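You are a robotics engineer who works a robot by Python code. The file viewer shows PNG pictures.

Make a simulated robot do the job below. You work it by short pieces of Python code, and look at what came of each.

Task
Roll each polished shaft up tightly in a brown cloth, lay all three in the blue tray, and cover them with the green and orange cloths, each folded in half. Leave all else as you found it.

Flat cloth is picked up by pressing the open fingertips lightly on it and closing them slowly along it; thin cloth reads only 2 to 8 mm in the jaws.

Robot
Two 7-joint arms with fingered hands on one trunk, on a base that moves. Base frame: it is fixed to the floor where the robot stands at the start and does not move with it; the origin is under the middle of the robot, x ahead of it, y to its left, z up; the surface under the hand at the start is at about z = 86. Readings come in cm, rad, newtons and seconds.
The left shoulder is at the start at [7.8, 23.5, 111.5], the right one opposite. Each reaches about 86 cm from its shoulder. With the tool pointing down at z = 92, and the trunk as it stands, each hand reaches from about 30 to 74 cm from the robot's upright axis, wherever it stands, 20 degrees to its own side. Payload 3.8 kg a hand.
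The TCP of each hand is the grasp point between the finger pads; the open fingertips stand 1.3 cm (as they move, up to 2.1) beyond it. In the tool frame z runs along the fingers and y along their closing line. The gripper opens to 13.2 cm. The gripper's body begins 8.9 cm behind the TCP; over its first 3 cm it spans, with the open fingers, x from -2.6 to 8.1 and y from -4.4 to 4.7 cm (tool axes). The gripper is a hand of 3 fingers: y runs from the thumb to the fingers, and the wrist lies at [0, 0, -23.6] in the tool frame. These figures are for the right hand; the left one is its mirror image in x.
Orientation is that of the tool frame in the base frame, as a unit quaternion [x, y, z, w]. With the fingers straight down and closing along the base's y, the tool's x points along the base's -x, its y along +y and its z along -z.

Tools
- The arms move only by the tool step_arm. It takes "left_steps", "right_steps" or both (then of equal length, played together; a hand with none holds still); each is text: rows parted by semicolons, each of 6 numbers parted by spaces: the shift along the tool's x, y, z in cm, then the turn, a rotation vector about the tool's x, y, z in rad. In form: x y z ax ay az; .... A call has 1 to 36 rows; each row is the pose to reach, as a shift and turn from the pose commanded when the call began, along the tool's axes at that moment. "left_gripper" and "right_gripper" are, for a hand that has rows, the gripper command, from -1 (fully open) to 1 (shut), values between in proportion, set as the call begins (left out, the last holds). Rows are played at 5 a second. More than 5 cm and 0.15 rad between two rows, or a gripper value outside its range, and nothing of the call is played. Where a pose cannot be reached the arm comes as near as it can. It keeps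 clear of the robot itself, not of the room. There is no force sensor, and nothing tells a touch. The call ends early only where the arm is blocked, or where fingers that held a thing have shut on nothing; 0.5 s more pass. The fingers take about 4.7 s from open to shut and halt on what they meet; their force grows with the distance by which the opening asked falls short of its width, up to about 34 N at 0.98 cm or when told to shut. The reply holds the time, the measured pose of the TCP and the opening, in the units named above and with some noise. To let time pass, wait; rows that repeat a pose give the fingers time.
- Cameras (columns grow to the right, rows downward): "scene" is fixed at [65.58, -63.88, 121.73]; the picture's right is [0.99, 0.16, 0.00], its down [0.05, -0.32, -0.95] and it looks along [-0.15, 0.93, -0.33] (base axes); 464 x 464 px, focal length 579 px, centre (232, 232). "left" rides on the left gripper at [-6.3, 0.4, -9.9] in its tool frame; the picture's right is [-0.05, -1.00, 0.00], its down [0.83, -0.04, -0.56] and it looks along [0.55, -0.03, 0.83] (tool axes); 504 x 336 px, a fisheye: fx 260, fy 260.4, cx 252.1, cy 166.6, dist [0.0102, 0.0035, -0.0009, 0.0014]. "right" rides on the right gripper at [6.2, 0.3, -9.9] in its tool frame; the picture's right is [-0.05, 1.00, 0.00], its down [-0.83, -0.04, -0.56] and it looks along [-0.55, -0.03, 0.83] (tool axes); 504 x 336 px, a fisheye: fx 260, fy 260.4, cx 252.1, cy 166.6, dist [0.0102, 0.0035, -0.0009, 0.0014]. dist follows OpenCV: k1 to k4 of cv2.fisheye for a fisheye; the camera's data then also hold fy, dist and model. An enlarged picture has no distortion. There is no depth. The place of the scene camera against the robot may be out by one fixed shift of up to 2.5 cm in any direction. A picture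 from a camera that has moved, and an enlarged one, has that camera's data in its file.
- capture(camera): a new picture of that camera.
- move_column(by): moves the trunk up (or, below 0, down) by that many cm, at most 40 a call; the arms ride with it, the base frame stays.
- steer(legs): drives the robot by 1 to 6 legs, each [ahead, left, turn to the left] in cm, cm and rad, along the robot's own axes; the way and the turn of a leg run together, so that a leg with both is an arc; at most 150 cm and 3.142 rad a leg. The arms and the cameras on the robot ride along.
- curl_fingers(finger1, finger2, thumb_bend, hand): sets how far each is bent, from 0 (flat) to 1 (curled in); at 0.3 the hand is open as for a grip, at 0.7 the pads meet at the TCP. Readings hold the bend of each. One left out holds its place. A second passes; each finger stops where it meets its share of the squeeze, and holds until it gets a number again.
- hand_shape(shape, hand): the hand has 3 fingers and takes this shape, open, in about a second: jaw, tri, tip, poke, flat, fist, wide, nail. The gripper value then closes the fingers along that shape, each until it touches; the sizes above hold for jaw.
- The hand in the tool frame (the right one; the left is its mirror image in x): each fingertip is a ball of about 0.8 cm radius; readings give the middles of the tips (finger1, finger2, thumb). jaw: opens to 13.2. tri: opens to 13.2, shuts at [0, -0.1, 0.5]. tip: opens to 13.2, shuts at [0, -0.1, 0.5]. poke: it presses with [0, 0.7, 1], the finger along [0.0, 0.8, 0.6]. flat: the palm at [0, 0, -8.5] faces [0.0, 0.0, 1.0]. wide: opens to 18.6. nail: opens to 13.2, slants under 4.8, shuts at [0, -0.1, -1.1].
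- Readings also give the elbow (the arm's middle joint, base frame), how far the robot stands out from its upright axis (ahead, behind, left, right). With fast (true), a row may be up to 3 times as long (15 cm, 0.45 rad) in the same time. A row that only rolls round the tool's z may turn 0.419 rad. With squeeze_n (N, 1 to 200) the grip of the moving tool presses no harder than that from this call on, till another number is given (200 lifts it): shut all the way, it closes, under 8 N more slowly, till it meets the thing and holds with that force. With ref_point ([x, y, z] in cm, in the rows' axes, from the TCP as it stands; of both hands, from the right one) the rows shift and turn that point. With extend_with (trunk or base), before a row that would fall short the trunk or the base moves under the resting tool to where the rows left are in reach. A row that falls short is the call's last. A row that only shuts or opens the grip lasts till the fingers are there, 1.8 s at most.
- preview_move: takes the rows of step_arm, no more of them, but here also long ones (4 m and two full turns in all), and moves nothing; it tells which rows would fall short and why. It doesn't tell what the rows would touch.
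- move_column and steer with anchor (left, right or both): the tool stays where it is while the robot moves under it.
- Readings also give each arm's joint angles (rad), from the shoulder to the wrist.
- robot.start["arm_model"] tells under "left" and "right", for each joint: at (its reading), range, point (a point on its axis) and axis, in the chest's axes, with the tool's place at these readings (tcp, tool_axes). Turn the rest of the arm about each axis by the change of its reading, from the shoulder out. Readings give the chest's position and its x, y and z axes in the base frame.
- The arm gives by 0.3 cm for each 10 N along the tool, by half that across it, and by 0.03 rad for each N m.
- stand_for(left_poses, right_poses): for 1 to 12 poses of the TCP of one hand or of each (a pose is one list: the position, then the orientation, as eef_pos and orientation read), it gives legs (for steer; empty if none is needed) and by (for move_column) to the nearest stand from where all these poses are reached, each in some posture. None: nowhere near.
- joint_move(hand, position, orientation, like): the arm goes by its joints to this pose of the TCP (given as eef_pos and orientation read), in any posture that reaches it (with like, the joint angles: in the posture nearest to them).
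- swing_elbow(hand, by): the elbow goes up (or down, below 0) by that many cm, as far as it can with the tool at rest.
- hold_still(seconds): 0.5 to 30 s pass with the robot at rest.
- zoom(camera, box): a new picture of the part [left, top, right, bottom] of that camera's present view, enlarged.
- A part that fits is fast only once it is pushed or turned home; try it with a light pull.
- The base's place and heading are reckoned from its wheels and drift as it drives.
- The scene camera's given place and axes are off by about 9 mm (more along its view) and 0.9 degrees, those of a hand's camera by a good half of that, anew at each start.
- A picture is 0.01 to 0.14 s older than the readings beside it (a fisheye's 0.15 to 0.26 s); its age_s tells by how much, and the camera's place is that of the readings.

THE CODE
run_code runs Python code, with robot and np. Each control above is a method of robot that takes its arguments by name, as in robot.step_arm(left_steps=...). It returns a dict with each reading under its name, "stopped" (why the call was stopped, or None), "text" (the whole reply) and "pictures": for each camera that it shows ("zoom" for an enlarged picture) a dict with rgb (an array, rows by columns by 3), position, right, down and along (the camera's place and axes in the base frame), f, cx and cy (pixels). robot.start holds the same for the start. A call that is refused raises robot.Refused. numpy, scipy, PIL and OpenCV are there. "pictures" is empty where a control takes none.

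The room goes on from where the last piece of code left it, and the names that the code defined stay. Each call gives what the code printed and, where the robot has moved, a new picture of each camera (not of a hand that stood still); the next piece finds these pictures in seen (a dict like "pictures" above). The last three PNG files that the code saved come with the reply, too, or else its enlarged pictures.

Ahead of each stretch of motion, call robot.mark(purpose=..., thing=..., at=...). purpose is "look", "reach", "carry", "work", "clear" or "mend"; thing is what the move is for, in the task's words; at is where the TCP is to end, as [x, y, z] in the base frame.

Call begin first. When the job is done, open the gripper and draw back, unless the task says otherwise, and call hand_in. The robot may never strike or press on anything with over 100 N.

Request:
begin()

```text
The code runs in /workdir/runs/start0.
t: 0.0
left_eef_pos: [45.99, 21.27, 107.05]
left_orientation: [0.003, 1.0, 0.0, 0.004]
left_grip_width: 13.19
left_shape: jaw
left_bend: [0.3, 0.3, 0.3]
left_fingertips: [[-1.23, 7.4, 0.53], [1.2, 7.37, 0.55], [-0.02, -7.51, 0.35]]
left_joint angles: [1.913, 1.241, -0.883, 1.826, -1.267, 1.958, -0.463]
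left_elbow: [31.4, 44.5, 118.49]
right_eef_pos: [40.12, -18.2, 103.46]
right_orientation: [0.002, 1.0, 0.003, 0.002]
right_grip_width: 13.19
right_shape: jaw
right_bend: [0.3, 0.3, 0.3]
right_fingertips: [[1.25, 7.42, 0.6], [-1.16, 7.37, 0.49], [-0.03, -7.43, 0.41]]
right_joint angles: [1.813, 1.23, -0.805, 2.089, 1.915, -1.897, -0.209]
right_elbow: [31.52, -44.91, 116.39]
trunk travel left (down, up): [-40.6, 7.6]
robot x, y, heading: [-0.09, 0.05, 0.004]
stands out: [55.0, 28.0, 52.0, 52.0]
chest position: [3.15, -0.0, 110.68]
chest axes: [[0.9201, 0.0, -0.3918], [0.0, 1.0, 0.0], [0.3918, 0.0, 0.9201]]
at 0 s; pictures: scene, right, left
```

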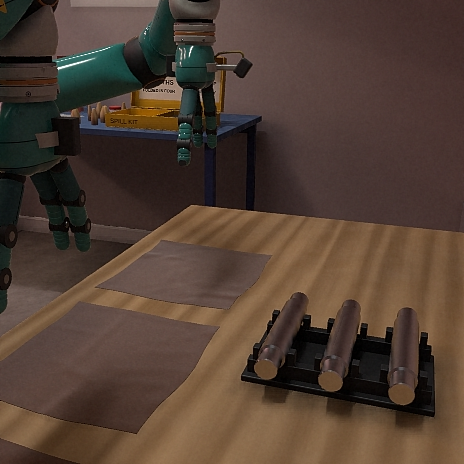

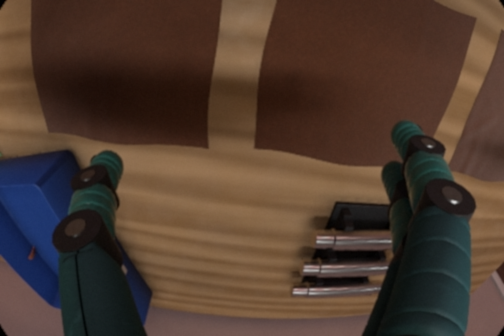

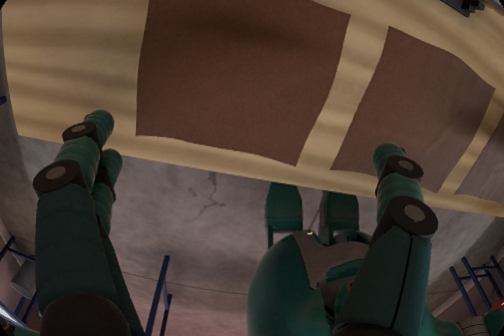

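```python
import json, os
print(os.getcwd())
st=robot.start
print(st.keys())
print(st['text'])
print(st['arm_model'])
for k,v in st['pictures'].items():
    print(k,{a:(b if a!='rgb' else b.shape) for a,b in v.items()})
from PIL import Image
for k,v in st['pictures'].items():
    im=Image.fromarray(v['rgb']); im=im.resize((im.width*2,im.height*2),Image.LANCZOS); im.save(f'start_{k}.png')
```

```text
/workdir/runs/start0
dict_keys(['stopped', 'text', 't', 'left_eef_pos', 'left_orientation', 'left_grip_width', 'left_shape', 'left_bend', 'left_fingertips', 'left_joint angles', 'left_elbow', 'right_eef_pos', 'right_orientation', 'right_grip_width', 'right_shape', 'right_bend', 'right_fingertips', 'right_joint angles', 'right_elbow', 'trunk travel left (down, up)', 'robot x, y, heading', 'stands out', 'chest position', 'chest axes', 'pictures', 'arm_model'])
t: 0.0
left_eef_pos: [45.99, 21.27, 107.05]
left_orientation: [0.003, 1.0, 0.0, 0.004]
left_grip_width: 13.19
left_shape: jaw
left_bend: [0.3, 0.3, 0.3]
left_fingertips: [[-1.23, 7.4, 0.53], [1.2, 7.37, 0.55], [-0.02, -7.51, 0.35]]
left_joint angles: [1.913, 1.241, -0.883, 1.826, -1.267, 1.958, -0.463]
left_elbow: [31.4, 44.5, 118.49]
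right_eef_pos: [40.12, -18.2, 103.46]
right_orientation: [0.002, 1.0, 0.003, 0.002]
right_grip_width: 13.19
right_shape: jaw
right_bend: [0.3, 0.3, 0.3]
right_fingertips: [[1.25, 7.42, 0.6], [-1.16, 7.37, 0.49], [-0.03, -7.43, 0.41]]
right_joint angles: [1.813, 1.23, -0.805, 2.089, 1.915, -1.897, -0.209]
right_elbow: [31.52, -44.91, 116.39]
trunk travel left (down, up): [-40.6, 7.6]
robot x, y, heading: [-0.09, 0.05, 0.004]
stands out: [55.0, 28.0, 52.0, 52.0]
chest position: [3.15, -0.0, 110.68]
chest axes: [[0.9201, 0.0, -0.3918], [0.0, 1.0, 0.0], [0.3918, 0.0, 0.9201]]
{'left': {'at': [1.91358, 1.24075, -0.88296, 1.82492, -1.26763, 1.95826, -0.46181], 'range': [[-1.15192, 2.96706], [-0.40143, 2.56563], [-2.56563, 2.56563], [0.03491, 2.51327], [-2.86234, 2.86234], [-2.00713, 2.00713], [-3.00197, 3.00197]], 'point': [[2.0, 17.39, 0.0], [3.92, 23.49, 2.6], [9.29, 30.38, 6.74], [22.92, 44.49, 18.29], [26.91, 38.11, 24.83], [31.42, 21.29, 35.13], [33.61, 21.29, 30.09]], 'axis': [[0.0, -0.9553, -0.2955], [-0.3361, -0.2783, 0.8998], [-0.555, -0.7133, -0.428], [0.7428, -0.1933, -0.641], [-0.223, 0.8314, -0.509], [0.8243, 0.4396, 0.3568], [-0.3976, 0.0007, 0.9176]], 'slides': [False, False, False, False, False, False, False], 'tcp': [40.82, 21.27, 13.45], 'tool_axes': [[-0.9175, 0.0067, -0.3976], [0.0064, 1.0, 0.002], [0.3976, -0.0007, -0.9176]]}, 'right': {'at': [1.8141, 1.22976, -0.80477, 2.08933, 1.91498, -1.897, -0.20892], 'range': [[-1.15192, 2.96706], [-0.40143, 2.56563], [-2.56563, 2.56563], [0.03491, 2.51327], [-2.86234, 2.86234], [-2.00713, 2.00713], [-3.00197, 3.00197]], 'point': [[2.0, -17.39, 0.0], [3.98, -23.54, 2.42], [9.59, -30.54, 6.04], [23.86, -44.93, 16.41], [26.44, -37.03, 21.92], [27.54, -18.32, 29.56], [29.71, -18.29, 24.51]], 'axis': [[0.0, -0.9553, 0.2955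], [0.2409, -0.2868, -0.9272], [0.5804, -0.7231, 0.3745], [-0.7129, -0.2289, 0.6629], [0.0543, 0.9244, 0.3776], [0.8987, -0.2101, 0.385], [0.3949, 0.0054, -0.9187]], 'slides': [False, False, False, False, False, False, False], 'tcp': [36.87, -18.19, 7.85], 'tool_axes': [[-0.9187, 0.0028, -0.3949], [0.0004, 1.0, 0.0061], [0.3949, 0.0054, -0.9187]]}}
scene {'position': array([ 65.58, -63.88, 121.73]), 'right': array([0.9873, 0.159 , 0.    ]), 'down': array([ 0.0519, -0.3224, -0.9452]), 'along': array([-0.1503,  0.9332, -0.3265]), 'f': 579.1, 'cx': 232.0, 'cy': 232.0, 'age_s': 0.027, 'rgb': (464, 464, 3)}
right {'position': array([ 33.87, -17.93, 113.32]), 'right': array([0.0551, 0.9985, 0.0049]), 'down': array([ 0.8293, -0.0485,  0.5567]), 'along': array([ 0.556 , -0.0265, -0.8308]), 'f': 260.0, 'cx': 252.1, 'cy': 166.6, 'fy': 260.4, 'dist': array([ 0.0102,  0.0035, -0.0009,  0.0014]), 'model': 'fisheye', 'age_s': 0.2, 'rgb': (336, 504, 3)}
left {'position': array([ 52.14,  21.58, 116.98]), 'right': array([ 0.0446, -0.999 ,  0.0016]), 'down': array([-0.8337, -0.0363,  0.551 ]), 'along': array([-0.5504, -0.0259, -0.8345]), 'f': 260.0, 'cx': 252.1, 'cy': 166.6, 'fy': 260.4, 'dist': array([ 0.0102,  0.0035, -0.0009,  0.0014]), 'model': 'fisheye', 'age_s': 0.157, 'rgb': (336, 504, 3)}
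at 0 s; pictures: start_scene.png, start_right.png, start_left.png
```

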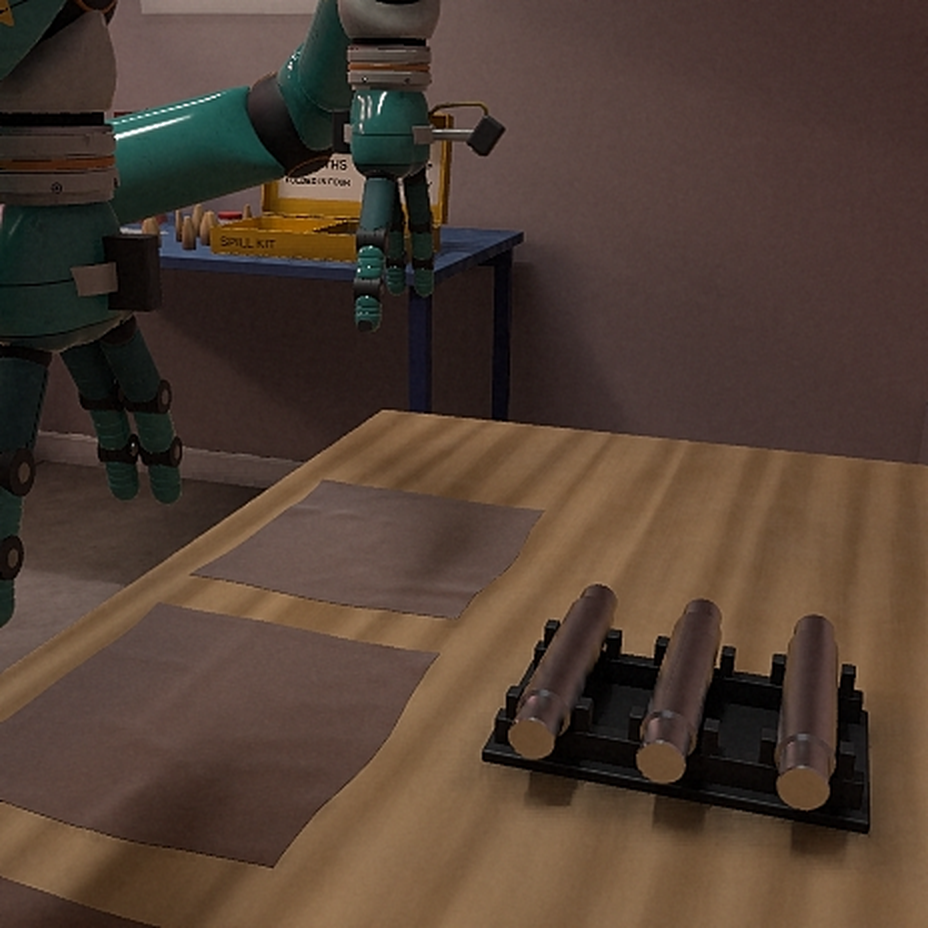

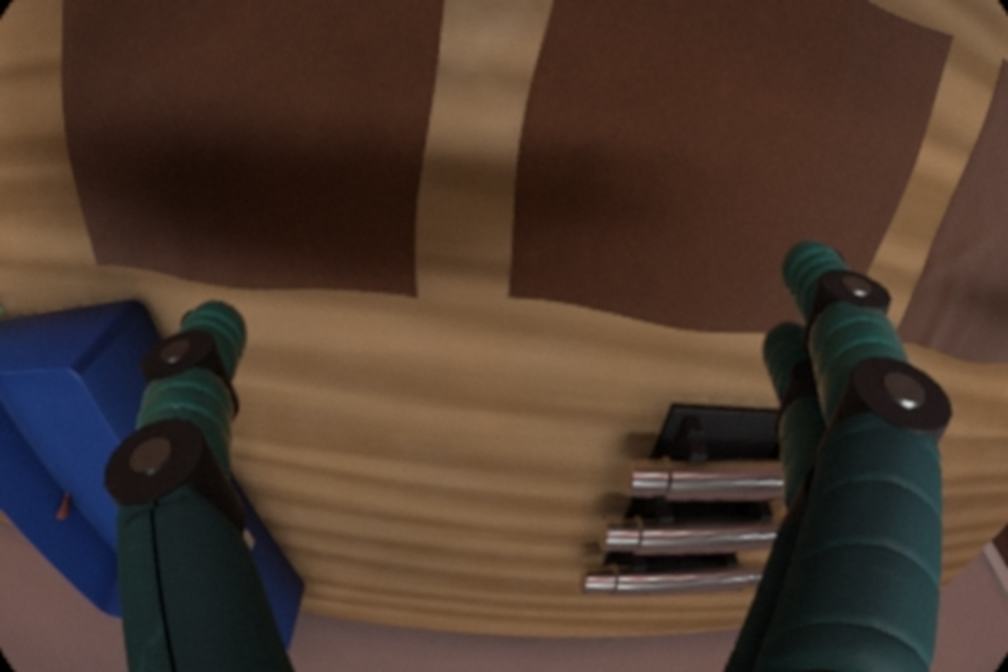

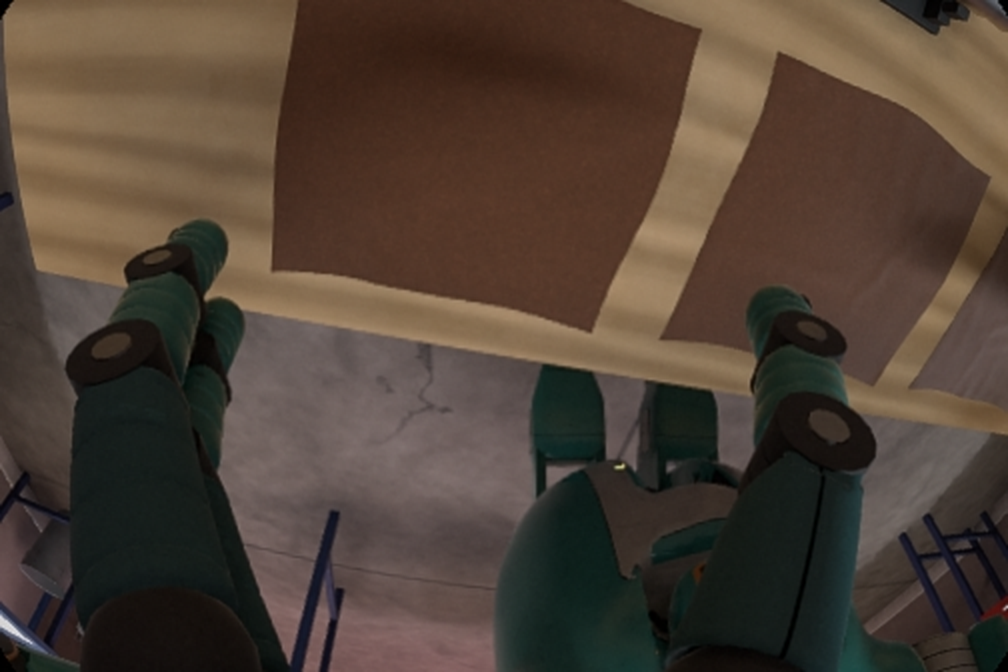

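```python
import cv2, time
from scipy.spatial.transform import Rotation as Rot
from PIL import Image, ImageDraw
def camR(c): return np.array([c['right'],c['down'],c['along']],float)
def proj(c,P):
    P=np.atleast_2d(np.array(P,float))
    q=(P-np.array(c['position']))@camR(c).T
    if c.get('model')=='fisheye':
        r=np.hypot(q[:,0],q[:,1]); th=np.arctan2(r,q[:,2]); k=c['dist']
        td=th*(1+k[0]*th**2+k[1]*th**4+k[2]*th**6+k[3]*th**8)
        s=td/np.maximum(r,1e-9)
        return np.stack([c['f']*q[:,0]*s+c['cx'],c['fy']*q[:,1]*s+c['cy']],1)
    z=np.where(q[:,2]>1e-3,q[:,2],np.nan)
    return np.stack([c['f']*q[:,0]/z+c['cx'],c.get('fy',c['f'])*q[:,1]/z+c['cy']],1)
def ray(c,u,v):
    x=(u-c['cx'])/c['f']; y=(v-c['cy'])/c.get('fy',c['f'])
    if c.get('model')=='fisheye':
        td=np.hypot(x,y); th=td; k=c['dist']
        for _ in range(20):
            th=td/(1+k[0]*th**2+k[1]*th**4+k[2]*th**6+k[3]*th**8)
        d=np.array([x/max(td,1e-9)*np.sin(th),y/max(td,1e-9)*np.sin(th),np.cos(th)])
    else:
        d=np.array([x,y,1.]); d/=np.linalg.norm(d)
    return camR(c).T@d
def hit(c,u,v,z=86.):
    d=ray(c,u,v); p=np.array(c['position']); return p+d*(z-p[2])/d[2]
def tri(obs):
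    A=np.zeros((3,3)); b=np.zeros(3)
    for c,u,v in obs:
        d=ray(c,u,v); M=np.eye(3)-np.outer(d,d); A+=M; b+=M@np.array(c['position'])
    p=np.linalg.solve(A,b)
    return p,[np.linalg.norm(np.cross(p-np.array(c['position']),ray(c,u,v))) for c,u,v in obs]
def ortho(c,xr,yr,z=86.,s=8,name=None,grid=5,gain=1.5):
    # picture: up = +x, left = +y
    xs=np.arange(xr[1],xr[0],-1/s); ys=np.arange(yr[1],yr[0],-1/s)
    X,Y=np.meshgrid(xs,ys,indexing='ij')
    uv=proj(c,np.stack([X.ravel(),Y.ravel(),np.full(X.size,z)],1))
    uv=np.nan_to_num(uv,nan=-10)
    im=cv2.remap(c['rgb'],uv[:,0].reshape(X.shape).astype(np.float32),uv[:,1].reshape(X.shape).astype(np.float32),cv2.INTER_CUBIC)
    im=np.clip(im.astype(float)*gain,0,255).astype(np.uint8)
    I=Image.fromarray(im); D=ImageDraw.Draw(I,'RGBA')
    if grid:
        for x in range(int(np.ceil(xr[0]/grid))*grid,int(xr[1])+1,grid):
            r=(xr[1]-x)*s; D.line([(0,r),(I.width,r)],fill=(255,255,255,50)); D.text((2,r-10),str(x),fill=(255,255,0,255))
        for y in range(int(np.ceil(yr[0]/grid))*grid,int(yr[1])+1,grid):
            r=(yr[1]-y)*s; D.line([(r,0),(r,I.height)],fill=(255,255,255,50)); D.text((r+2,2),str(y),fill=(0,255,255,255))
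    if name: I.save(name)
    return I
P0=robot.start['pictures']
ortho(P0['scene'],(15,95),(-50,60),name='o_scene.png')
ortho(P0['right'],(15,100),(-90,40),name='o_right.png')
ortho(P0['left'],(10,80),(-60,70),name='o_left.png')
```

```text
at 0 s; pictures: o_scene.png, o_right.png, o_left.png
```

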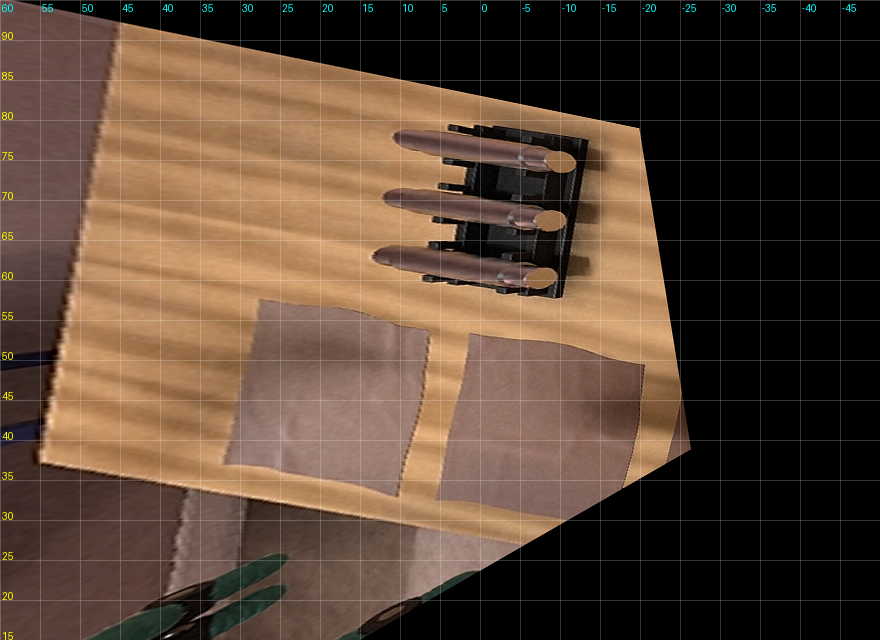

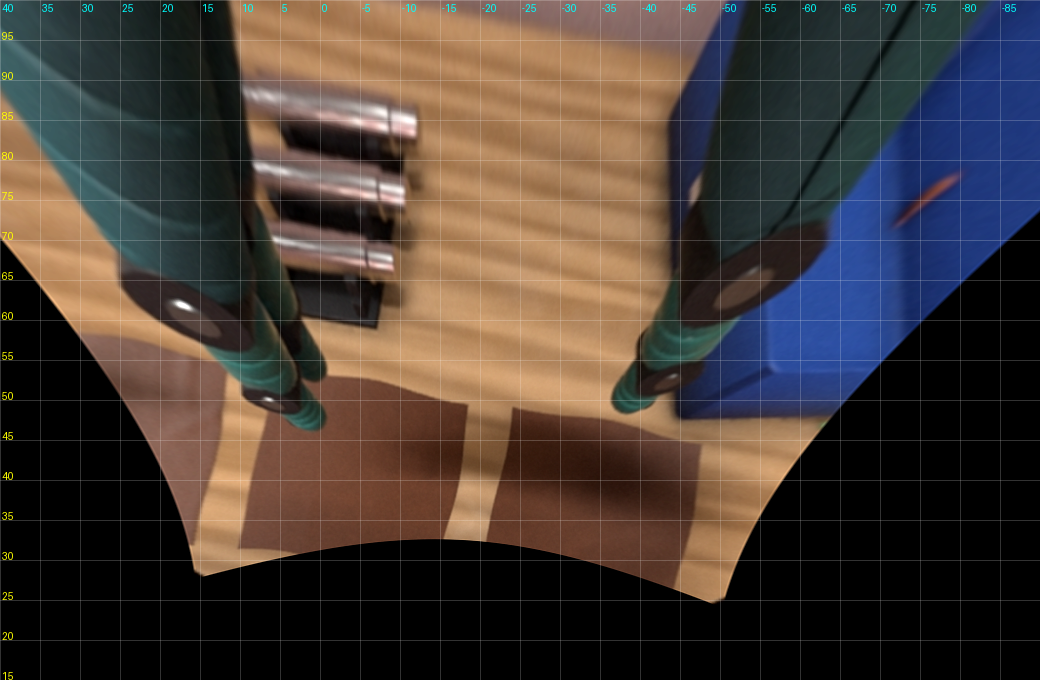

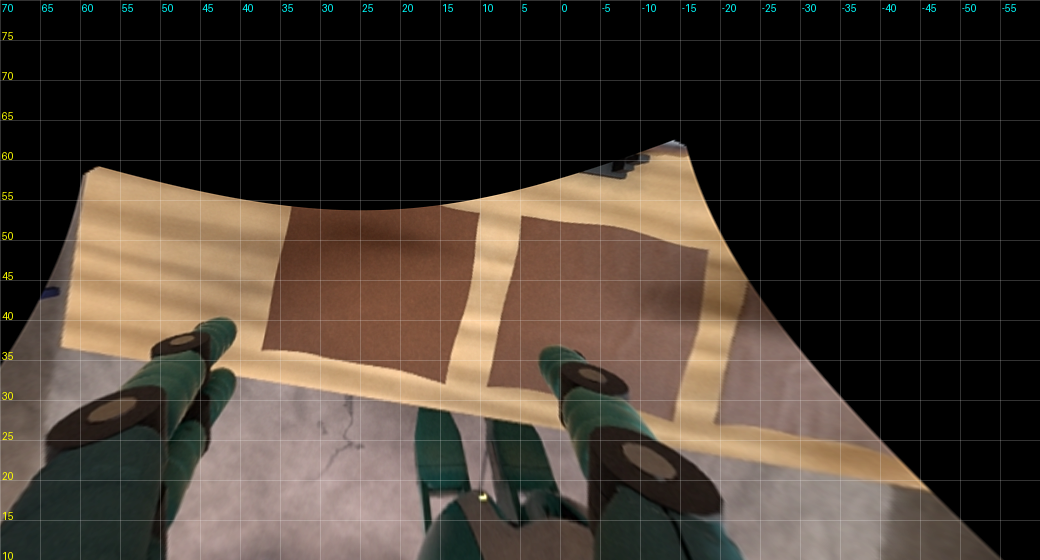

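```python
def zoom(cam,box,name=None,gain=1.0,up=1):
    r=robot.zoom(camera=cam,box=list(box)); c=r['pictures']['zoom']
    if name:
        im=Image.fromarray(np.clip(c['rgb'].astype(float)*gain,0,255).astype(np.uint8))
        if up!=1: im=im.resize((int(im.width*up),int(im.height*up)),Image.LANCZOS)
        im.save(name)
    return c
z1=zoom('right',(0,120,170,336),'z1.png',1.6,1.5)
z2=zoom('scene',(230,270,450,440),'z2.png',1.6,2)
z3=zoom('right',(280,180,420,320),'z3.png',1.6,1.5)
for z in (z1,z2,z3): print({a:(b if a!='rgb' else b.shape) for a,b in z.items()})
```

```text
{'position': array([ 33.87, -17.93, 113.32]), 'right': array([0.0551, 0.9985, 0.0049]), 'down': array([ 0.8293, -0.0485,  0.5567]), 'along': array([ 0.556 , -0.0265, -0.8308]), 'f': 209.1, 'cx': 448.1, 'cy': 55.5, 'age_s': 0.2, 'rgb': (504, 504, 3)}
{'position': array([ 65.58, -63.88, 121.73]), 'right': array([0.9873, 0.159 , 0.    ]), 'down': array([ 0.0519, -0.3224, -0.9452]), 'along': array([-0.1503,  0.9332, -0.3265]), 'f': 1221.3, 'cx': 4.2, 'cy': -25.3, 'age_s': 0.027, 'rgb': (464, 464, 3)}
{'position': array([ 33.87, -17.93, 113.32]), 'right': array([0.0551, 0.9985, 0.0049]), 'down': array([ 0.8293, -0.0485,  0.5567]), 'along': array([ 0.556 , -0.0265, -0.8308]), 'f': 662.8, 'cx': -71.6, 'cy': -27.8, 'age_s': 0.2, 'rgb': (504, 504, 3)}
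at 0 s; pictures: z1.png, z2.png, z3.png
```

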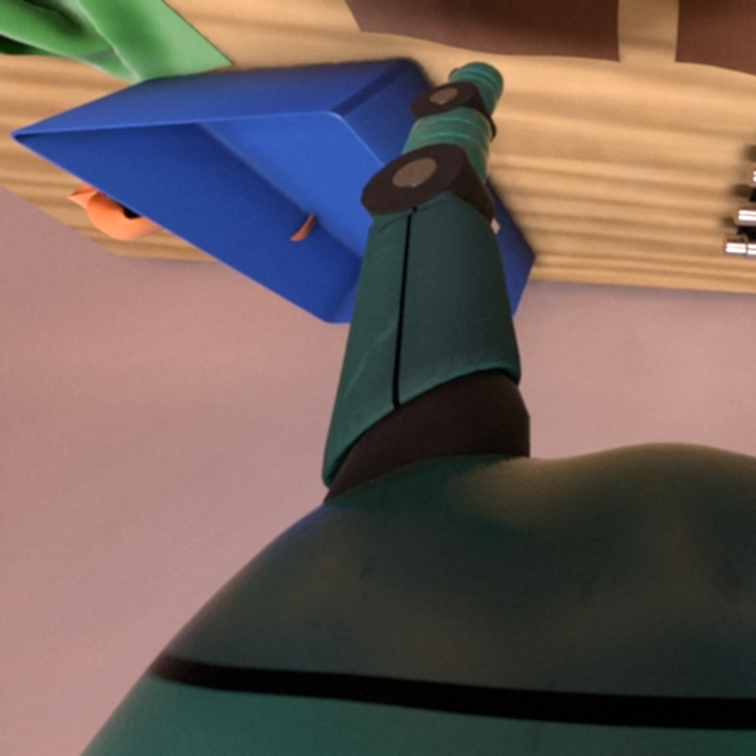

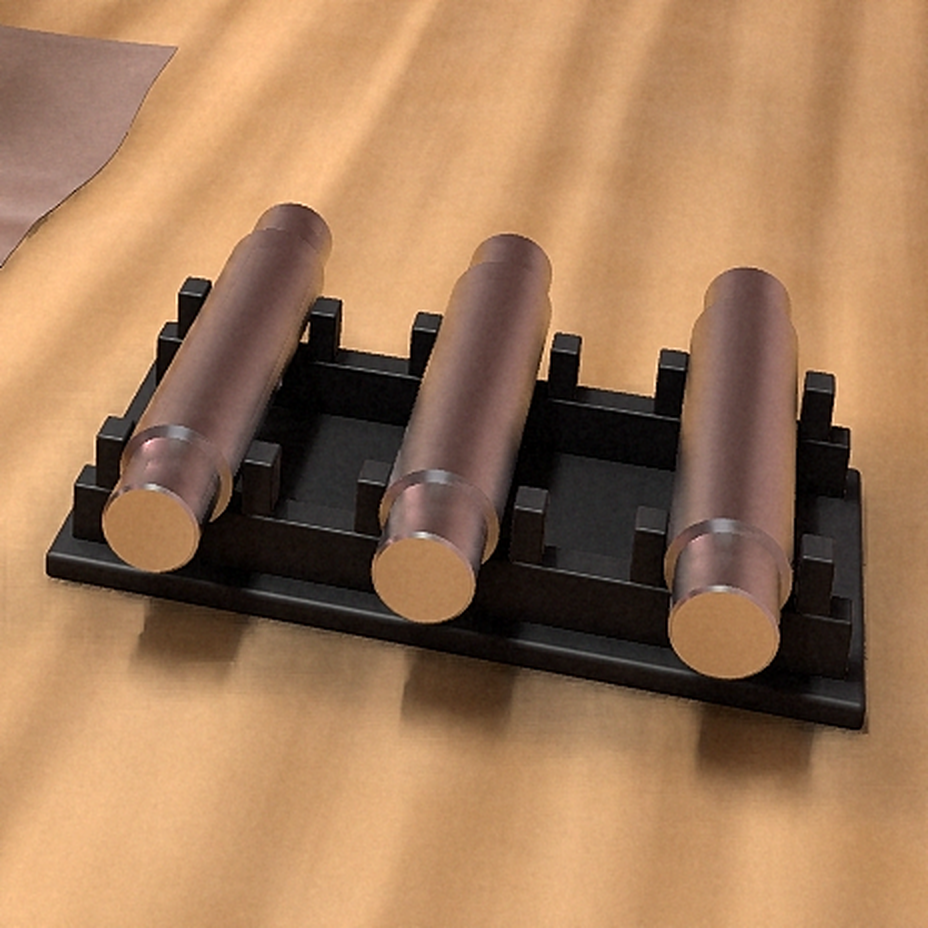

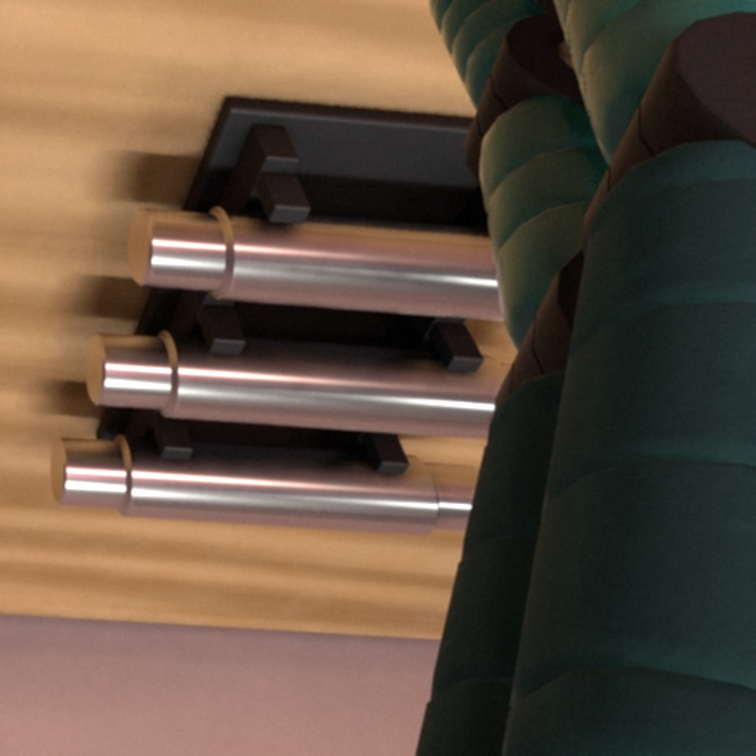

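```python
z4=zoom('right',(0,0,252,336),'z4.png',1.6,1.8)
z5=zoom('right',(0,100,60,260),'z5.png',1.6,1.8)
z6=zoom('left',(252,0,504,336),'z6.png',1.6,1.8)
for z in (z4,z5,z6): print({a:(b if a!='rgb' else b.shape) for a,b in z.items() if a in('f','cx','cy','rgb')})
```

```text
{'f': 117.5, 'cx': 251.8, 'cy': 251.8, 'rgb': (504, 504, 3)}
{'f': 529.8, 'cx': 894.3, 'cy': 205.4, 'rgb': (504, 504, 3)}
{'f': 117.5, 'cx': 251.8, 'cy': 251.8, 'rgb': (504, 504, 3)}
at 0 s; pictures: z4.png, z5.png, z6.png
```

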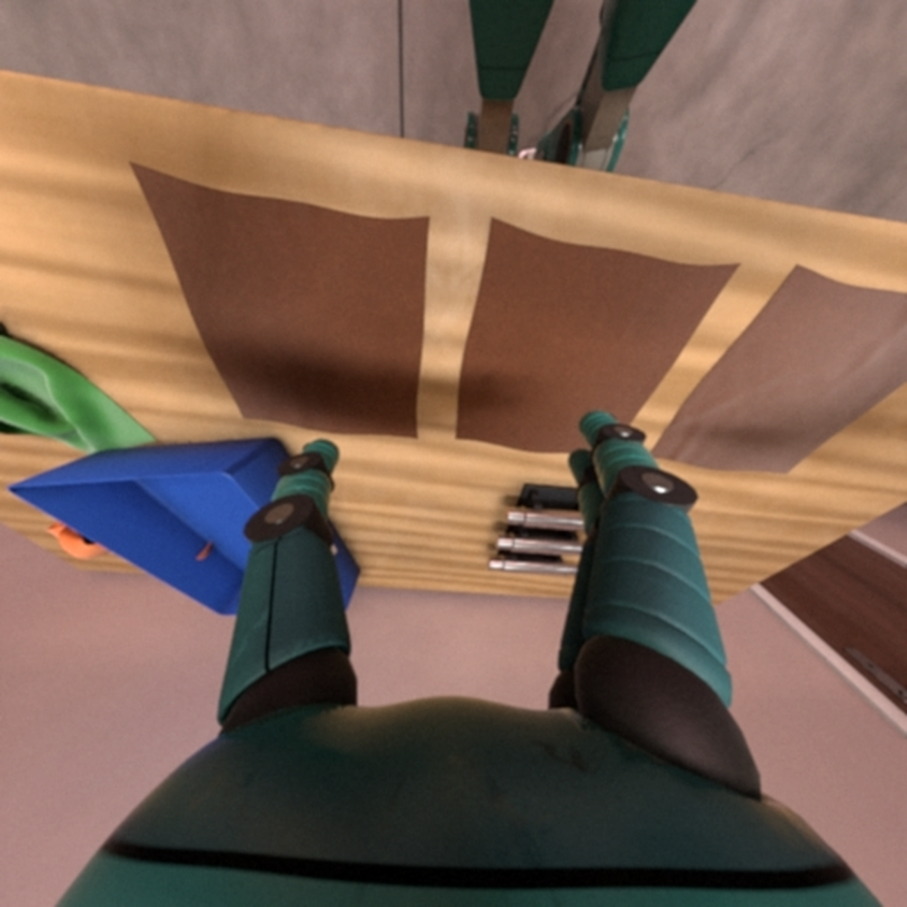

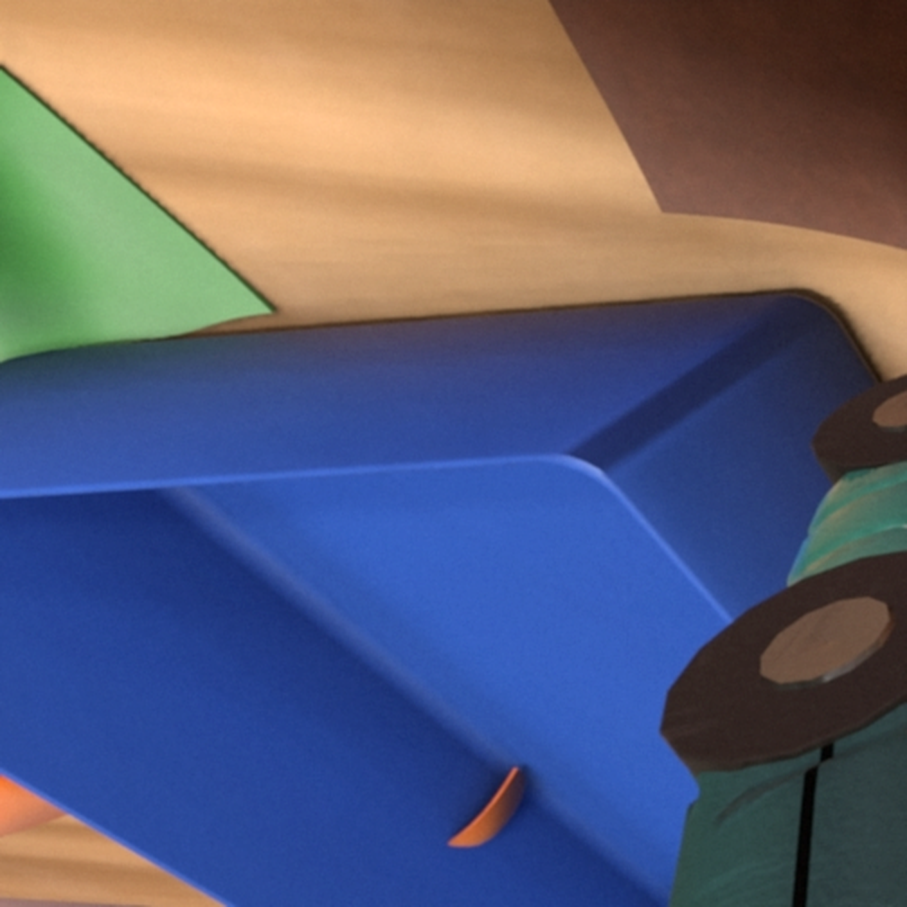

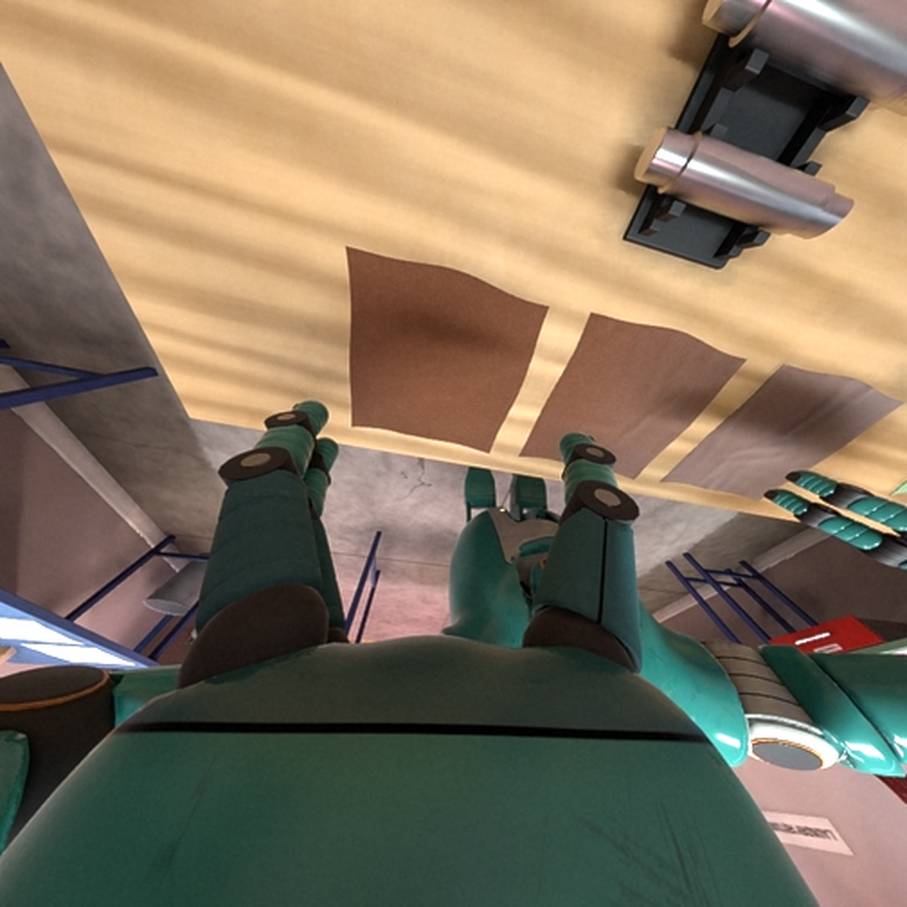

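```python
k=1.8
pairs={'A_nl':((429,217),(662,481)),'A_fl':((417,437),(783,365)),'A_fr':((243,417),(903,401)),
'B_nr':((492,218),(637,477)),'B_nl':((740,264),(520,455)),'B_fr':((456,437),(746,359)),
'C_nr':((797,265),(489,452)),'C_fl':((789,471),(346,247)),'C_fr':((657,457),(548,307))}
T={}
for n,(a,b) in pairs.items():
    p,e=tri([(z4,a[0]/k,a[1]/k),(z6,b[0]/k,b[1]/k)]); T[n]=p
    print(n,p.round(2),np.round(e,2), hit(z4,a[0]/k,a[1]/k).round(1),hit(z6,b[0]/k,b[1]/k).round(1))
print('A_nr',hit(z4,131/k,162/k),'C_nl',hit(z6,352/k,426/k),'B_fl',hit(z6,591/k,313/k))
sc={'C_nl':(324,480),'C_fl':(545,511),'C_fr':(458,619),'C_nr':(190,574),'B_nl':(160,603),'B_fl':(439,654),'B_fr':(273,867)}
for n,(u,v) in sc.items(): print(n,hit(P0['scene'],u/2,v/2).round(1))
```

```text
A_nl [ 26.99 -19.62  86.14] [0.17 0.17] [ 26.8 -19.6  86. ] [ 27.1 -19.8  86. ]
A_fl [ 48.47 -23.77  86.45] [0.23 0.23] [ 49. -24.  86.] [ 48.3 -24.2  86. ]
A_fr [ 44.23 -47.38  85.99] [0.19 0.19] [ 44.4 -47.6  86. ] [ 44.1 -47.   86. ]
B_nr [ 27.59 -14.16  86.26] [0.4 0.4] [ 27.2 -14.   86. ] [ 27.8 -14.5  86. ]
B_nl [31.97  9.24 86.83] [0.38 0.38] [31.6 10.4 86. ] [31.8  8.8 86. ]
B_fr [ 48.93 -18.16  86.34] [0.16 0.16] [ 49.3 -18.2  86. ] [ 48.8 -18.4  86. ]
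C_nr [32.34 14.67 86.83] [0.39 0.39] [32. 16. 86.] [32.2 14.4 86. ]
C_fl [57.1  32.48 88.12] [0.1 0.1] [59.  36.8 86. ] [57.6 33.2 86. ]
C_fr [53.2  10.95 88.09] [0.05 0.05] [54.8 13.4 86. ] [53.3 10.1 86. ]
A_nr [ 22.46581572 -43.14198184  86.        ] C_nl [36.26516168 37.20185025 86.        ] B_fl [52.95285037  4.71723298 86.        ]
C_nl [37.3 31.8 86. ]
C_fl [57.8 27.3 86. ]
C_fr [53.9  6.3 86. ]
C_nr [33.1 10.4 86. ]
B_nl [32.8  5.4 86. ]
B_fl [53.5  1.2 86. ]
B_fr [ 49.5 -20.5  86. ]
at 0 s; pictures: none, as the robot has not moved
```

```python
def q2R(q): return Rot.from_quat(q).as_matrix()
def tips(r,h):
    R=q2R(r[h+'_orientation']); return np.array(r[h+'_eef_pos'])+np.array(r[h+'_fingertips'])@R.T
def overlay(c,pts,name,up=2,gain=1.6,rad=None):
    im=Image.fromarray(np.clip(c['rgb'].astype(float)*gain,0,255).astype(np.uint8)); im=im.resize((int(im.width*up),int(im.height*up)),Image.LANCZOS)
    D=ImageDraw.Draw(im)
    for p in pts:
        u,v=(proj(c,p)[0]+0.5)*up-0.5
        if not np.isfinite(u): continue
        D.line([(u-4,v),(u+4,v)],fill=(255,255,0)); D.line([(u,v-4),(u,v+4)],fill=(255,255,0))
        if rad:
            rr=c['f']*rad/np.linalg.norm(np.array(p)-c['position'])*up
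            D.ellipse([u-rr,v-rr,u+rr,v+rr],outline=(255,0,0))
    im.save(name)
zl=zoom('scene',(130,0,300,170)); overlay(zl,tips(st,'left'),'a.png',rad=0.8,gain=2.2)
zr=zoom('scene',(0,130,190,320)); overlay(zr,tips(st,'right'),'b.png',rad=0.8,gain=2.2)
overlay(P0['right'],tips(st,'right'),'c.png',rad=0.8,gain=2)
```

```text
at 0 s; pictures: a.png, b.png, c.png
```

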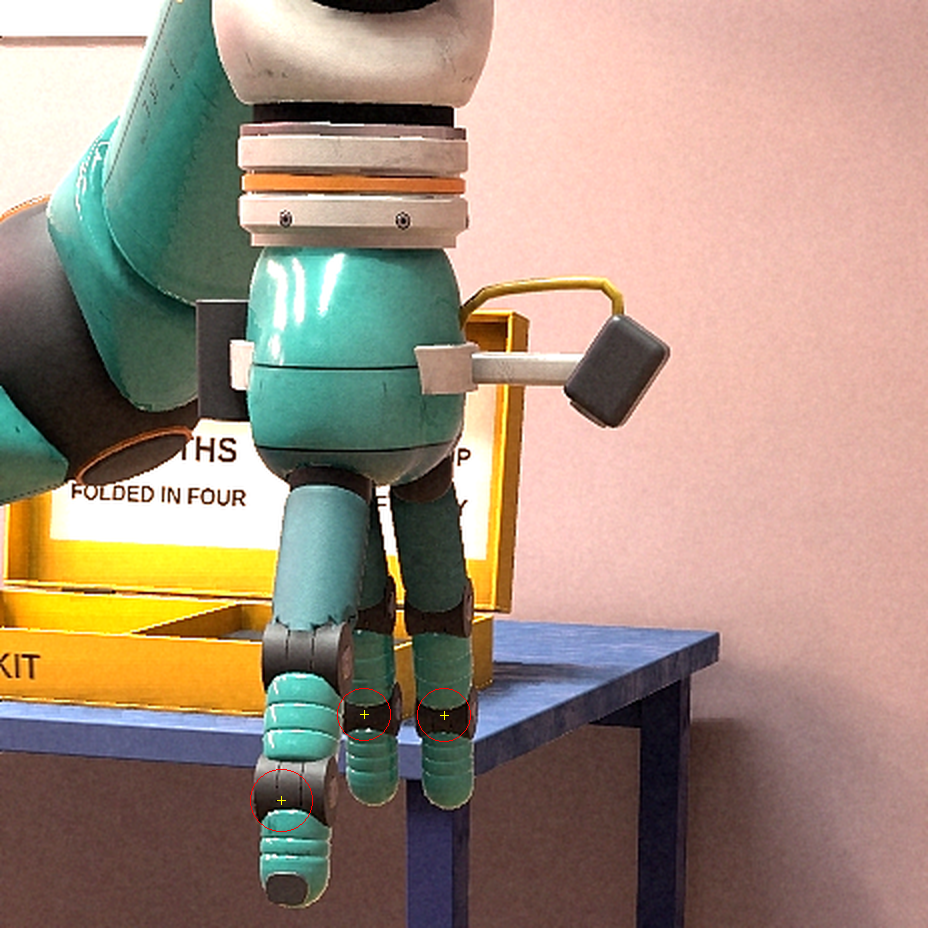

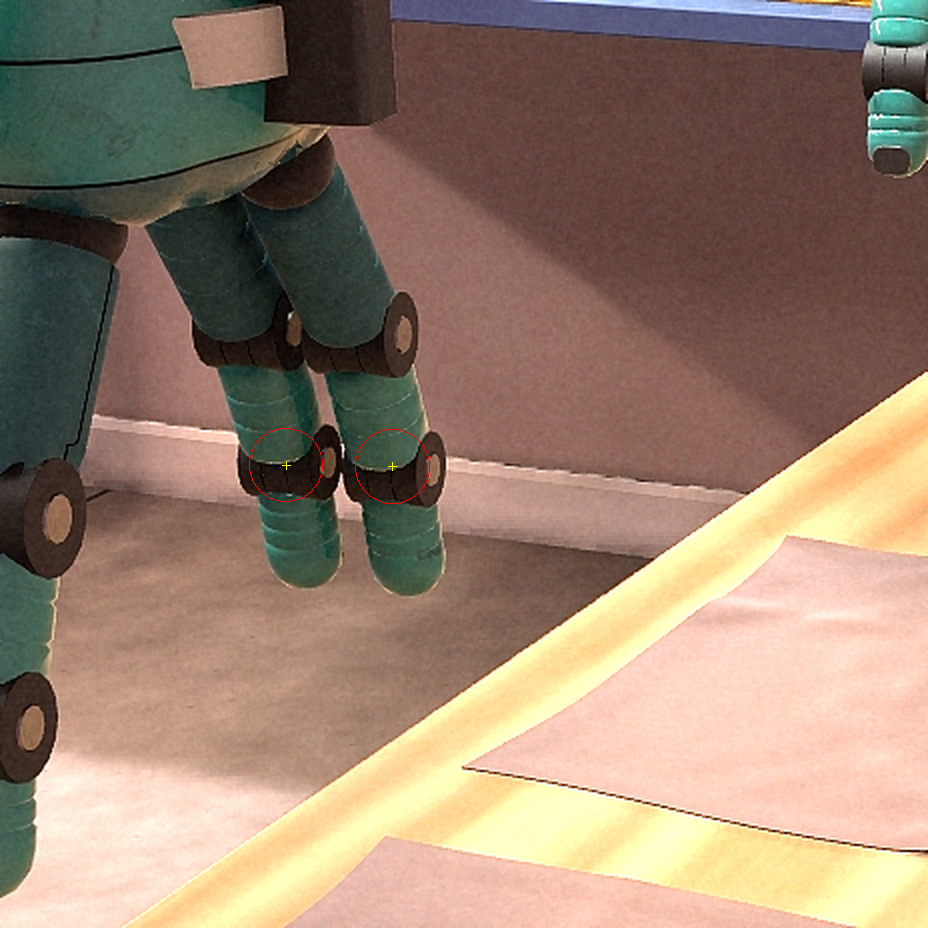

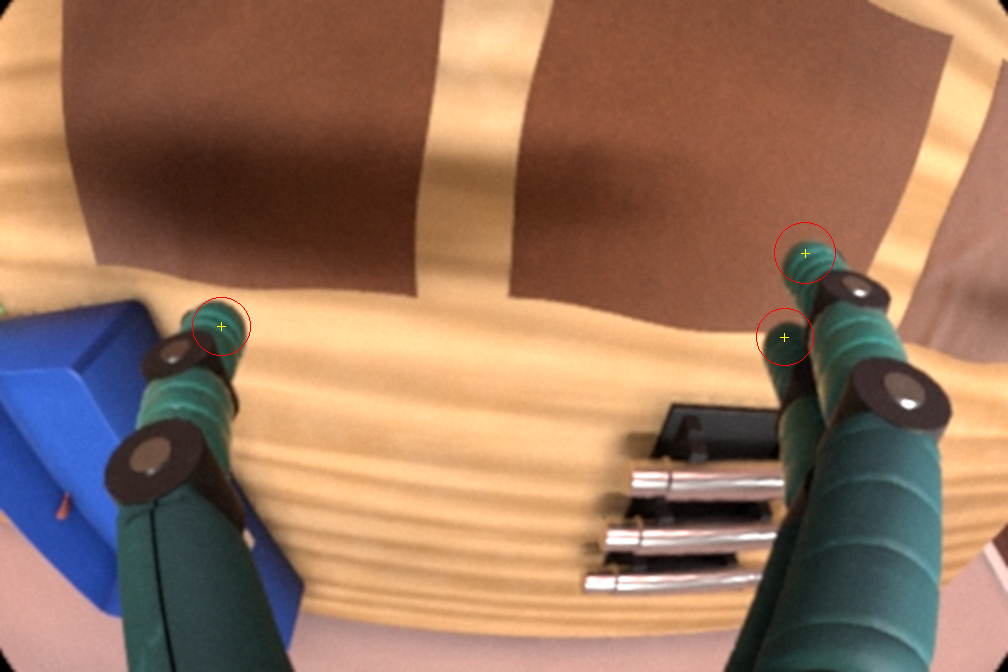

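```python
from scipy.optimize import least_squares
CORR={'left':np.zeros(6),'right':np.zeros(6),'scene':np.zeros(6)}
def corr(c,cam,x=None):
    x=CORR[cam] if x is None else x
    R=camR(c); U,_,Vt=np.linalg.svd(R); R=U@Vt
    R2=Rot.from_rotvec(x[3:]).as_matrix()@R
    d=dict(c); d['position']=np.array(c['position'])+R.T@x[:3]; d['right'],d['down'],d['along']=R2
    return d
OBS=[]  # (cam, picture, u, v, name or known xyz, sigma px)
def px(u,k): return (u+0.5)/k-0.5
def add(cam,c,uv,k,what,sig=1.0):
    OBS.append((cam,{a:b for a,b in c.items() if a!='rgb'},px(uv[0],k),px(uv[1],k),what,sig))
tl=tips(st,'left'); tr=tips(st,'right')
add('scene',zl,(448,783),2,tl[0],4);add('scene',zl,(372,781),2,tl[1],4);add('scene',zl,(295,872),2,tl[2],4)
add('scene',zr,(303,551),2,tr[0],5);add('scene',zr,(406,559),2,tr[1],5)
add('right',P0['right'],(813,270),2,tr[0],1.5);add('right',P0['right'],(792,350),2,tr[1],1.5);add('right',P0['right'],(214,331),2,tr[2],1.5)
add('left',P0['left'],(199,249),2,tl[0],1.5);add('left',P0['left'],(216,325),2,tl[1],1.5);add('left',P0['left'],(779,316),2,tl[2],1.5)
for n,(a,b) in pairs.items():
    add('right',z4,a,1.8,'t'+n); add('left',z6,b,1.8,'t'+n)
add('right',z4,(131,162),1.8,'tA_nr'); add('left',z6,(352,426),1.8,'tC_nl'); add('left',z6,(591,313),1.8,'tB_fl')
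for n,uv in sc.items(): add('scene',P0['scene'],uv,2,'t'+n,0.7)
for n,uv in {'A_fr':(97,264),'A_fl':(417,297),'B_fr':(509,296),'B_nl':(953,37)}.items(): add('right',P0['right'],uv,2,'t'+n,0.7)
for n,uv in {'C_nl':(272,270),'C_nr':(593,332),'C_fr':(701,29),'B_fl':(778,52),'B_fr':(991,178),'B_nl':(661,339),'B_nr':(875,385),'A_nl':(909,388),'corner':(36,270)}.items(): add('left',P0['left'],uv,2,'t'+n,0.7)
add('scene',P0['scene'],(384,410),2,'tcorner',1)
# shaft end faces (right ends)
for i,(a,b) in enumerate([((151,528),(141,249)),((424,580),(96,371)),((724,635),(58,472))]):
    add('scene',z2,a,2,f's{i}r',1); add('right',z3,b,1.5,f's{i}r',1.5)
PTS={}
def BA(verbose=True):
    global TZ
    names=sorted({o[4] for o in OBS if isinstance(o[4],str)})
    x0=[np.concatenate([CORR[c] for c in('left','right','scene')]),[86.]]
    for n in names:
        if n not in PTS:
            o=[o for o in OBS if isinstance(o[4],str) and o[4]==n][0]
            PTS[n]=hit(corr(o[1],o[0]),o[2],o[3],86 if n[0]=='t' else 90)
        x0.append(PTS[n])
    x0=np.concatenate(x0)
    def f(x):
        cs={'left':x[0:6],'right':x[6:12],'scene':x[12:18]}; tz=x[18]
        P={n:x[19+3*i:22+3*i] for i,n in enumerate(names)}
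        r=[]
        for cam,c,u,v,w,s in OBS:
            p=P[w] if isinstance(w,str) else w
            r.extend((proj(corr(c,cam,cs[cam]),p)[0]-[u,v])/s)
        for c in('left','right'): r.extend(cs[c][:3]/0.35); r.extend(cs[c][3:]/0.007)
        r.extend(cs['scene'][:3]/1.6); r.extend(cs['scene'][3:]/0.011)
        r.append((tz-86)/0.6)
        for n in names:
            if n[0]=='t': r.append((P[n][2]-tz-(0.1 if n!='tcorner' else 0))/0.05)
        return np.array(r)
    s=least_squares(f,x0,loss='soft_l1')
    x=s.x; CORR['left'],CORR['right'],CORR['scene']=x[0:6],x[6:12],x[12:18]; TZ=x[18]
    for i,n in enumerate(names): PTS[n]=x[19+3*i:22+3*i]
    if verbose:
        print('cost',s.cost,'TZ',TZ)
        for c in CORR: print(c,CORR[c].round(3))
        for n in names: print(n,PTS[n].round(2))
        r=s.fun[:2*len(OBS)].reshape(-1,2)
        for o,e in zip(OBS,r):
            if np.abs(e).max()>1.5: print('res',o[0],o[4],e.round(1))
np.set_printoptions(suppress=True,linewidth=160)
BA()
```

```text
cost 22.825055554876954 TZ 86.54818324544189
left [ 0.324  0.12  -0.178  0.01  -0.002  0.   ]
right [ 0.209 -0.218  0.444 -0.007  0.012  0.007]
scene [-1.243 -1.488  0.416 -0.008 -0.013  0.012]
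s0r [ 60.3  -11.25  90.75]
s1r [ 66.87 -12.36  90.74]
s2r [ 73.6  -13.48  90.75]
tA_fl [ 48.32 -23.89  86.65]
tA_fr [ 43.99 -46.89  86.65]
tA_nl [ 26.93 -19.71  86.65]
tA_nr [ 22.6  -42.64  86.65]
tB_fl [52.74  4.65 86.64]
tB_fr [ 48.6  -18.43  86.68]
tB_nl [31.61  8.67 86.64]
tB_nr [ 27.34 -14.44  86.66]
tC_fl [57.27 32.68 86.64]
tC_fr [53.14  9.95 86.66]
tC_nl [36.19 36.71 86.65]
tC_nr [31.93 13.9  86.64]
tcorner [36.43 61.74 86.55]
res right [ 38.90201762 -10.77158286 102.89960929] [ 0.7 -1.9]
res right [ 40.12201408 -25.6274705  103.00549162] [-0.5  1.7]
res right tC_fr [-4.4 -0.3]
at 0 s; pictures: none, as the robot has not moved
```

```python
ANG=np.radians(-9.4)
EU=np.array([np.cos(ANG),np.sin(ANG),0]); EV=np.array([-np.sin(ANG),np.cos(ANG),0]); EZ=np.array([0,0,1.])
def B(u,v,z=0): return u*EU+v*EV+z*EZ
def toB(p): p=np.array(p); return np.stack([p@EU,p@EV,p@EZ],-1)
for n in PTS: print(n,toB(PTS[n]).round(2))
def lines(c,polys,name,up=2,gain=1.6):
    im=Image.fromarray(np.clip(c['rgb'].astype(float)*gain,0,255).astype(np.uint8)); im=im.resize((int(im.width*up),int(im.height*up)),Image.LANCZOS)
    D=ImageDraw.Draw(im)
    for pl in polys:
        uv=(proj(c,pl)+0.5)*up-0.5
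        uv=uv[np.isfinite(uv).all(1)]
        if len(uv)>1: D.line([tuple(x) for x in uv],fill=(0,255,0),width=1)
    im.save(name)
def circ(p,r,a=EU,b=EZ): t=np.linspace(0,2*np.pi,50)[:,None]; return p+r*(np.cos(t)*a+np.sin(t)*b)
L=16.0;R1=1.5;R0=1.25;E=2.1
pl=[]
for i in range(3):
    p=PTS[f's{i}r']
    pl+=[circ(p,R0),circ(p+E*EV,R1),circ(p+(L-E)*EV,R1),circ(p+L*EV,R0)]
lines(corr(z2,'scene'),pl,'a.png'); lines(corr(z3,'right'),pl,'b.png',1.5); lines(corr(z6,'left'),pl,'c.png',1.8)
c=corr(z1,'right')
for n,uv in {'tray bottom near-left':(412,60),'tray bottom far-left':(536,257),'green corner':(233,66)}.items(): print(n,hit(c,uv[0]/1.5,uv[1]/1.5,86.5).round(1),toB(hit(c,uv[0]/1.5,uv[1]/1.5,86.5)).round(1))
for z in (91,92,93,94,95):
    print(z,[hit(c,u/1.5,v/1.5,z).round(1) for u,v in [(338,113),(13,135),(335,322)]])
```

```text
s0r [61.33 -1.25 90.75]
s1r [67.99 -1.27 90.74]
s2r [74.82 -1.27 90.75]
tA_fl [ 51.58 -15.68  86.65]
tA_fr [ 51.06 -39.08  86.65]
tA_nl [ 29.79 -15.05  86.65]
tA_nr [ 29.26 -38.38  86.65]
tB_fl [51.27 13.2  86.64]
tB_fr [ 50.95 -10.25  86.68]
tB_nl [29.77 13.72 86.64]
tB_nr [29.34 -9.78 86.66]
tC_fl [51.16 41.59 86.64]
tC_fr [50.8  18.5  86.66]
tC_nl [29.71 42.13 86.65]
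tC_nr [29.23 18.93 86.64]
tcorner [25.86 66.86 86.55]
tray bottom near-left [ 47.4 -43.9  86.5] [ 53.9 -35.6  86.5]
tray bottom far-left [ 83.5 -42.5  86.5] [ 89.3 -28.3  86.5]
green corner [ 47.1 -62.1  86.5] [ 56.6 -53.5  86.5]
91 [array([ 50., -49.,  91.]), array([ 51.1, -82.3,  91. ]), array([ 94.5, -79.4,  91. ])]
92 [array([ 49.3, -47.6,  92. ]), array([ 50.3, -79.4,  92. ]), array([ 91.8, -76.5,  92. ])]
93 [array([ 48.6, -46.1,  93. ]), array([ 49.5, -76.4,  93. ]), array([ 89. , -73.7,  93. ])]
94 [array([ 47.8, -44.7,  94. ]), array([ 48.8, -73.5,  94. ]), array([ 86.2, -70.9,  94. ])]
95 [array([ 47.1, -43.3,  95. ]), array([ 48. , -70.5,  95. ]), array([ 83.4, -68.1,  95. ])]
at 0 s; pictures: a.png, b.png, c.png
```

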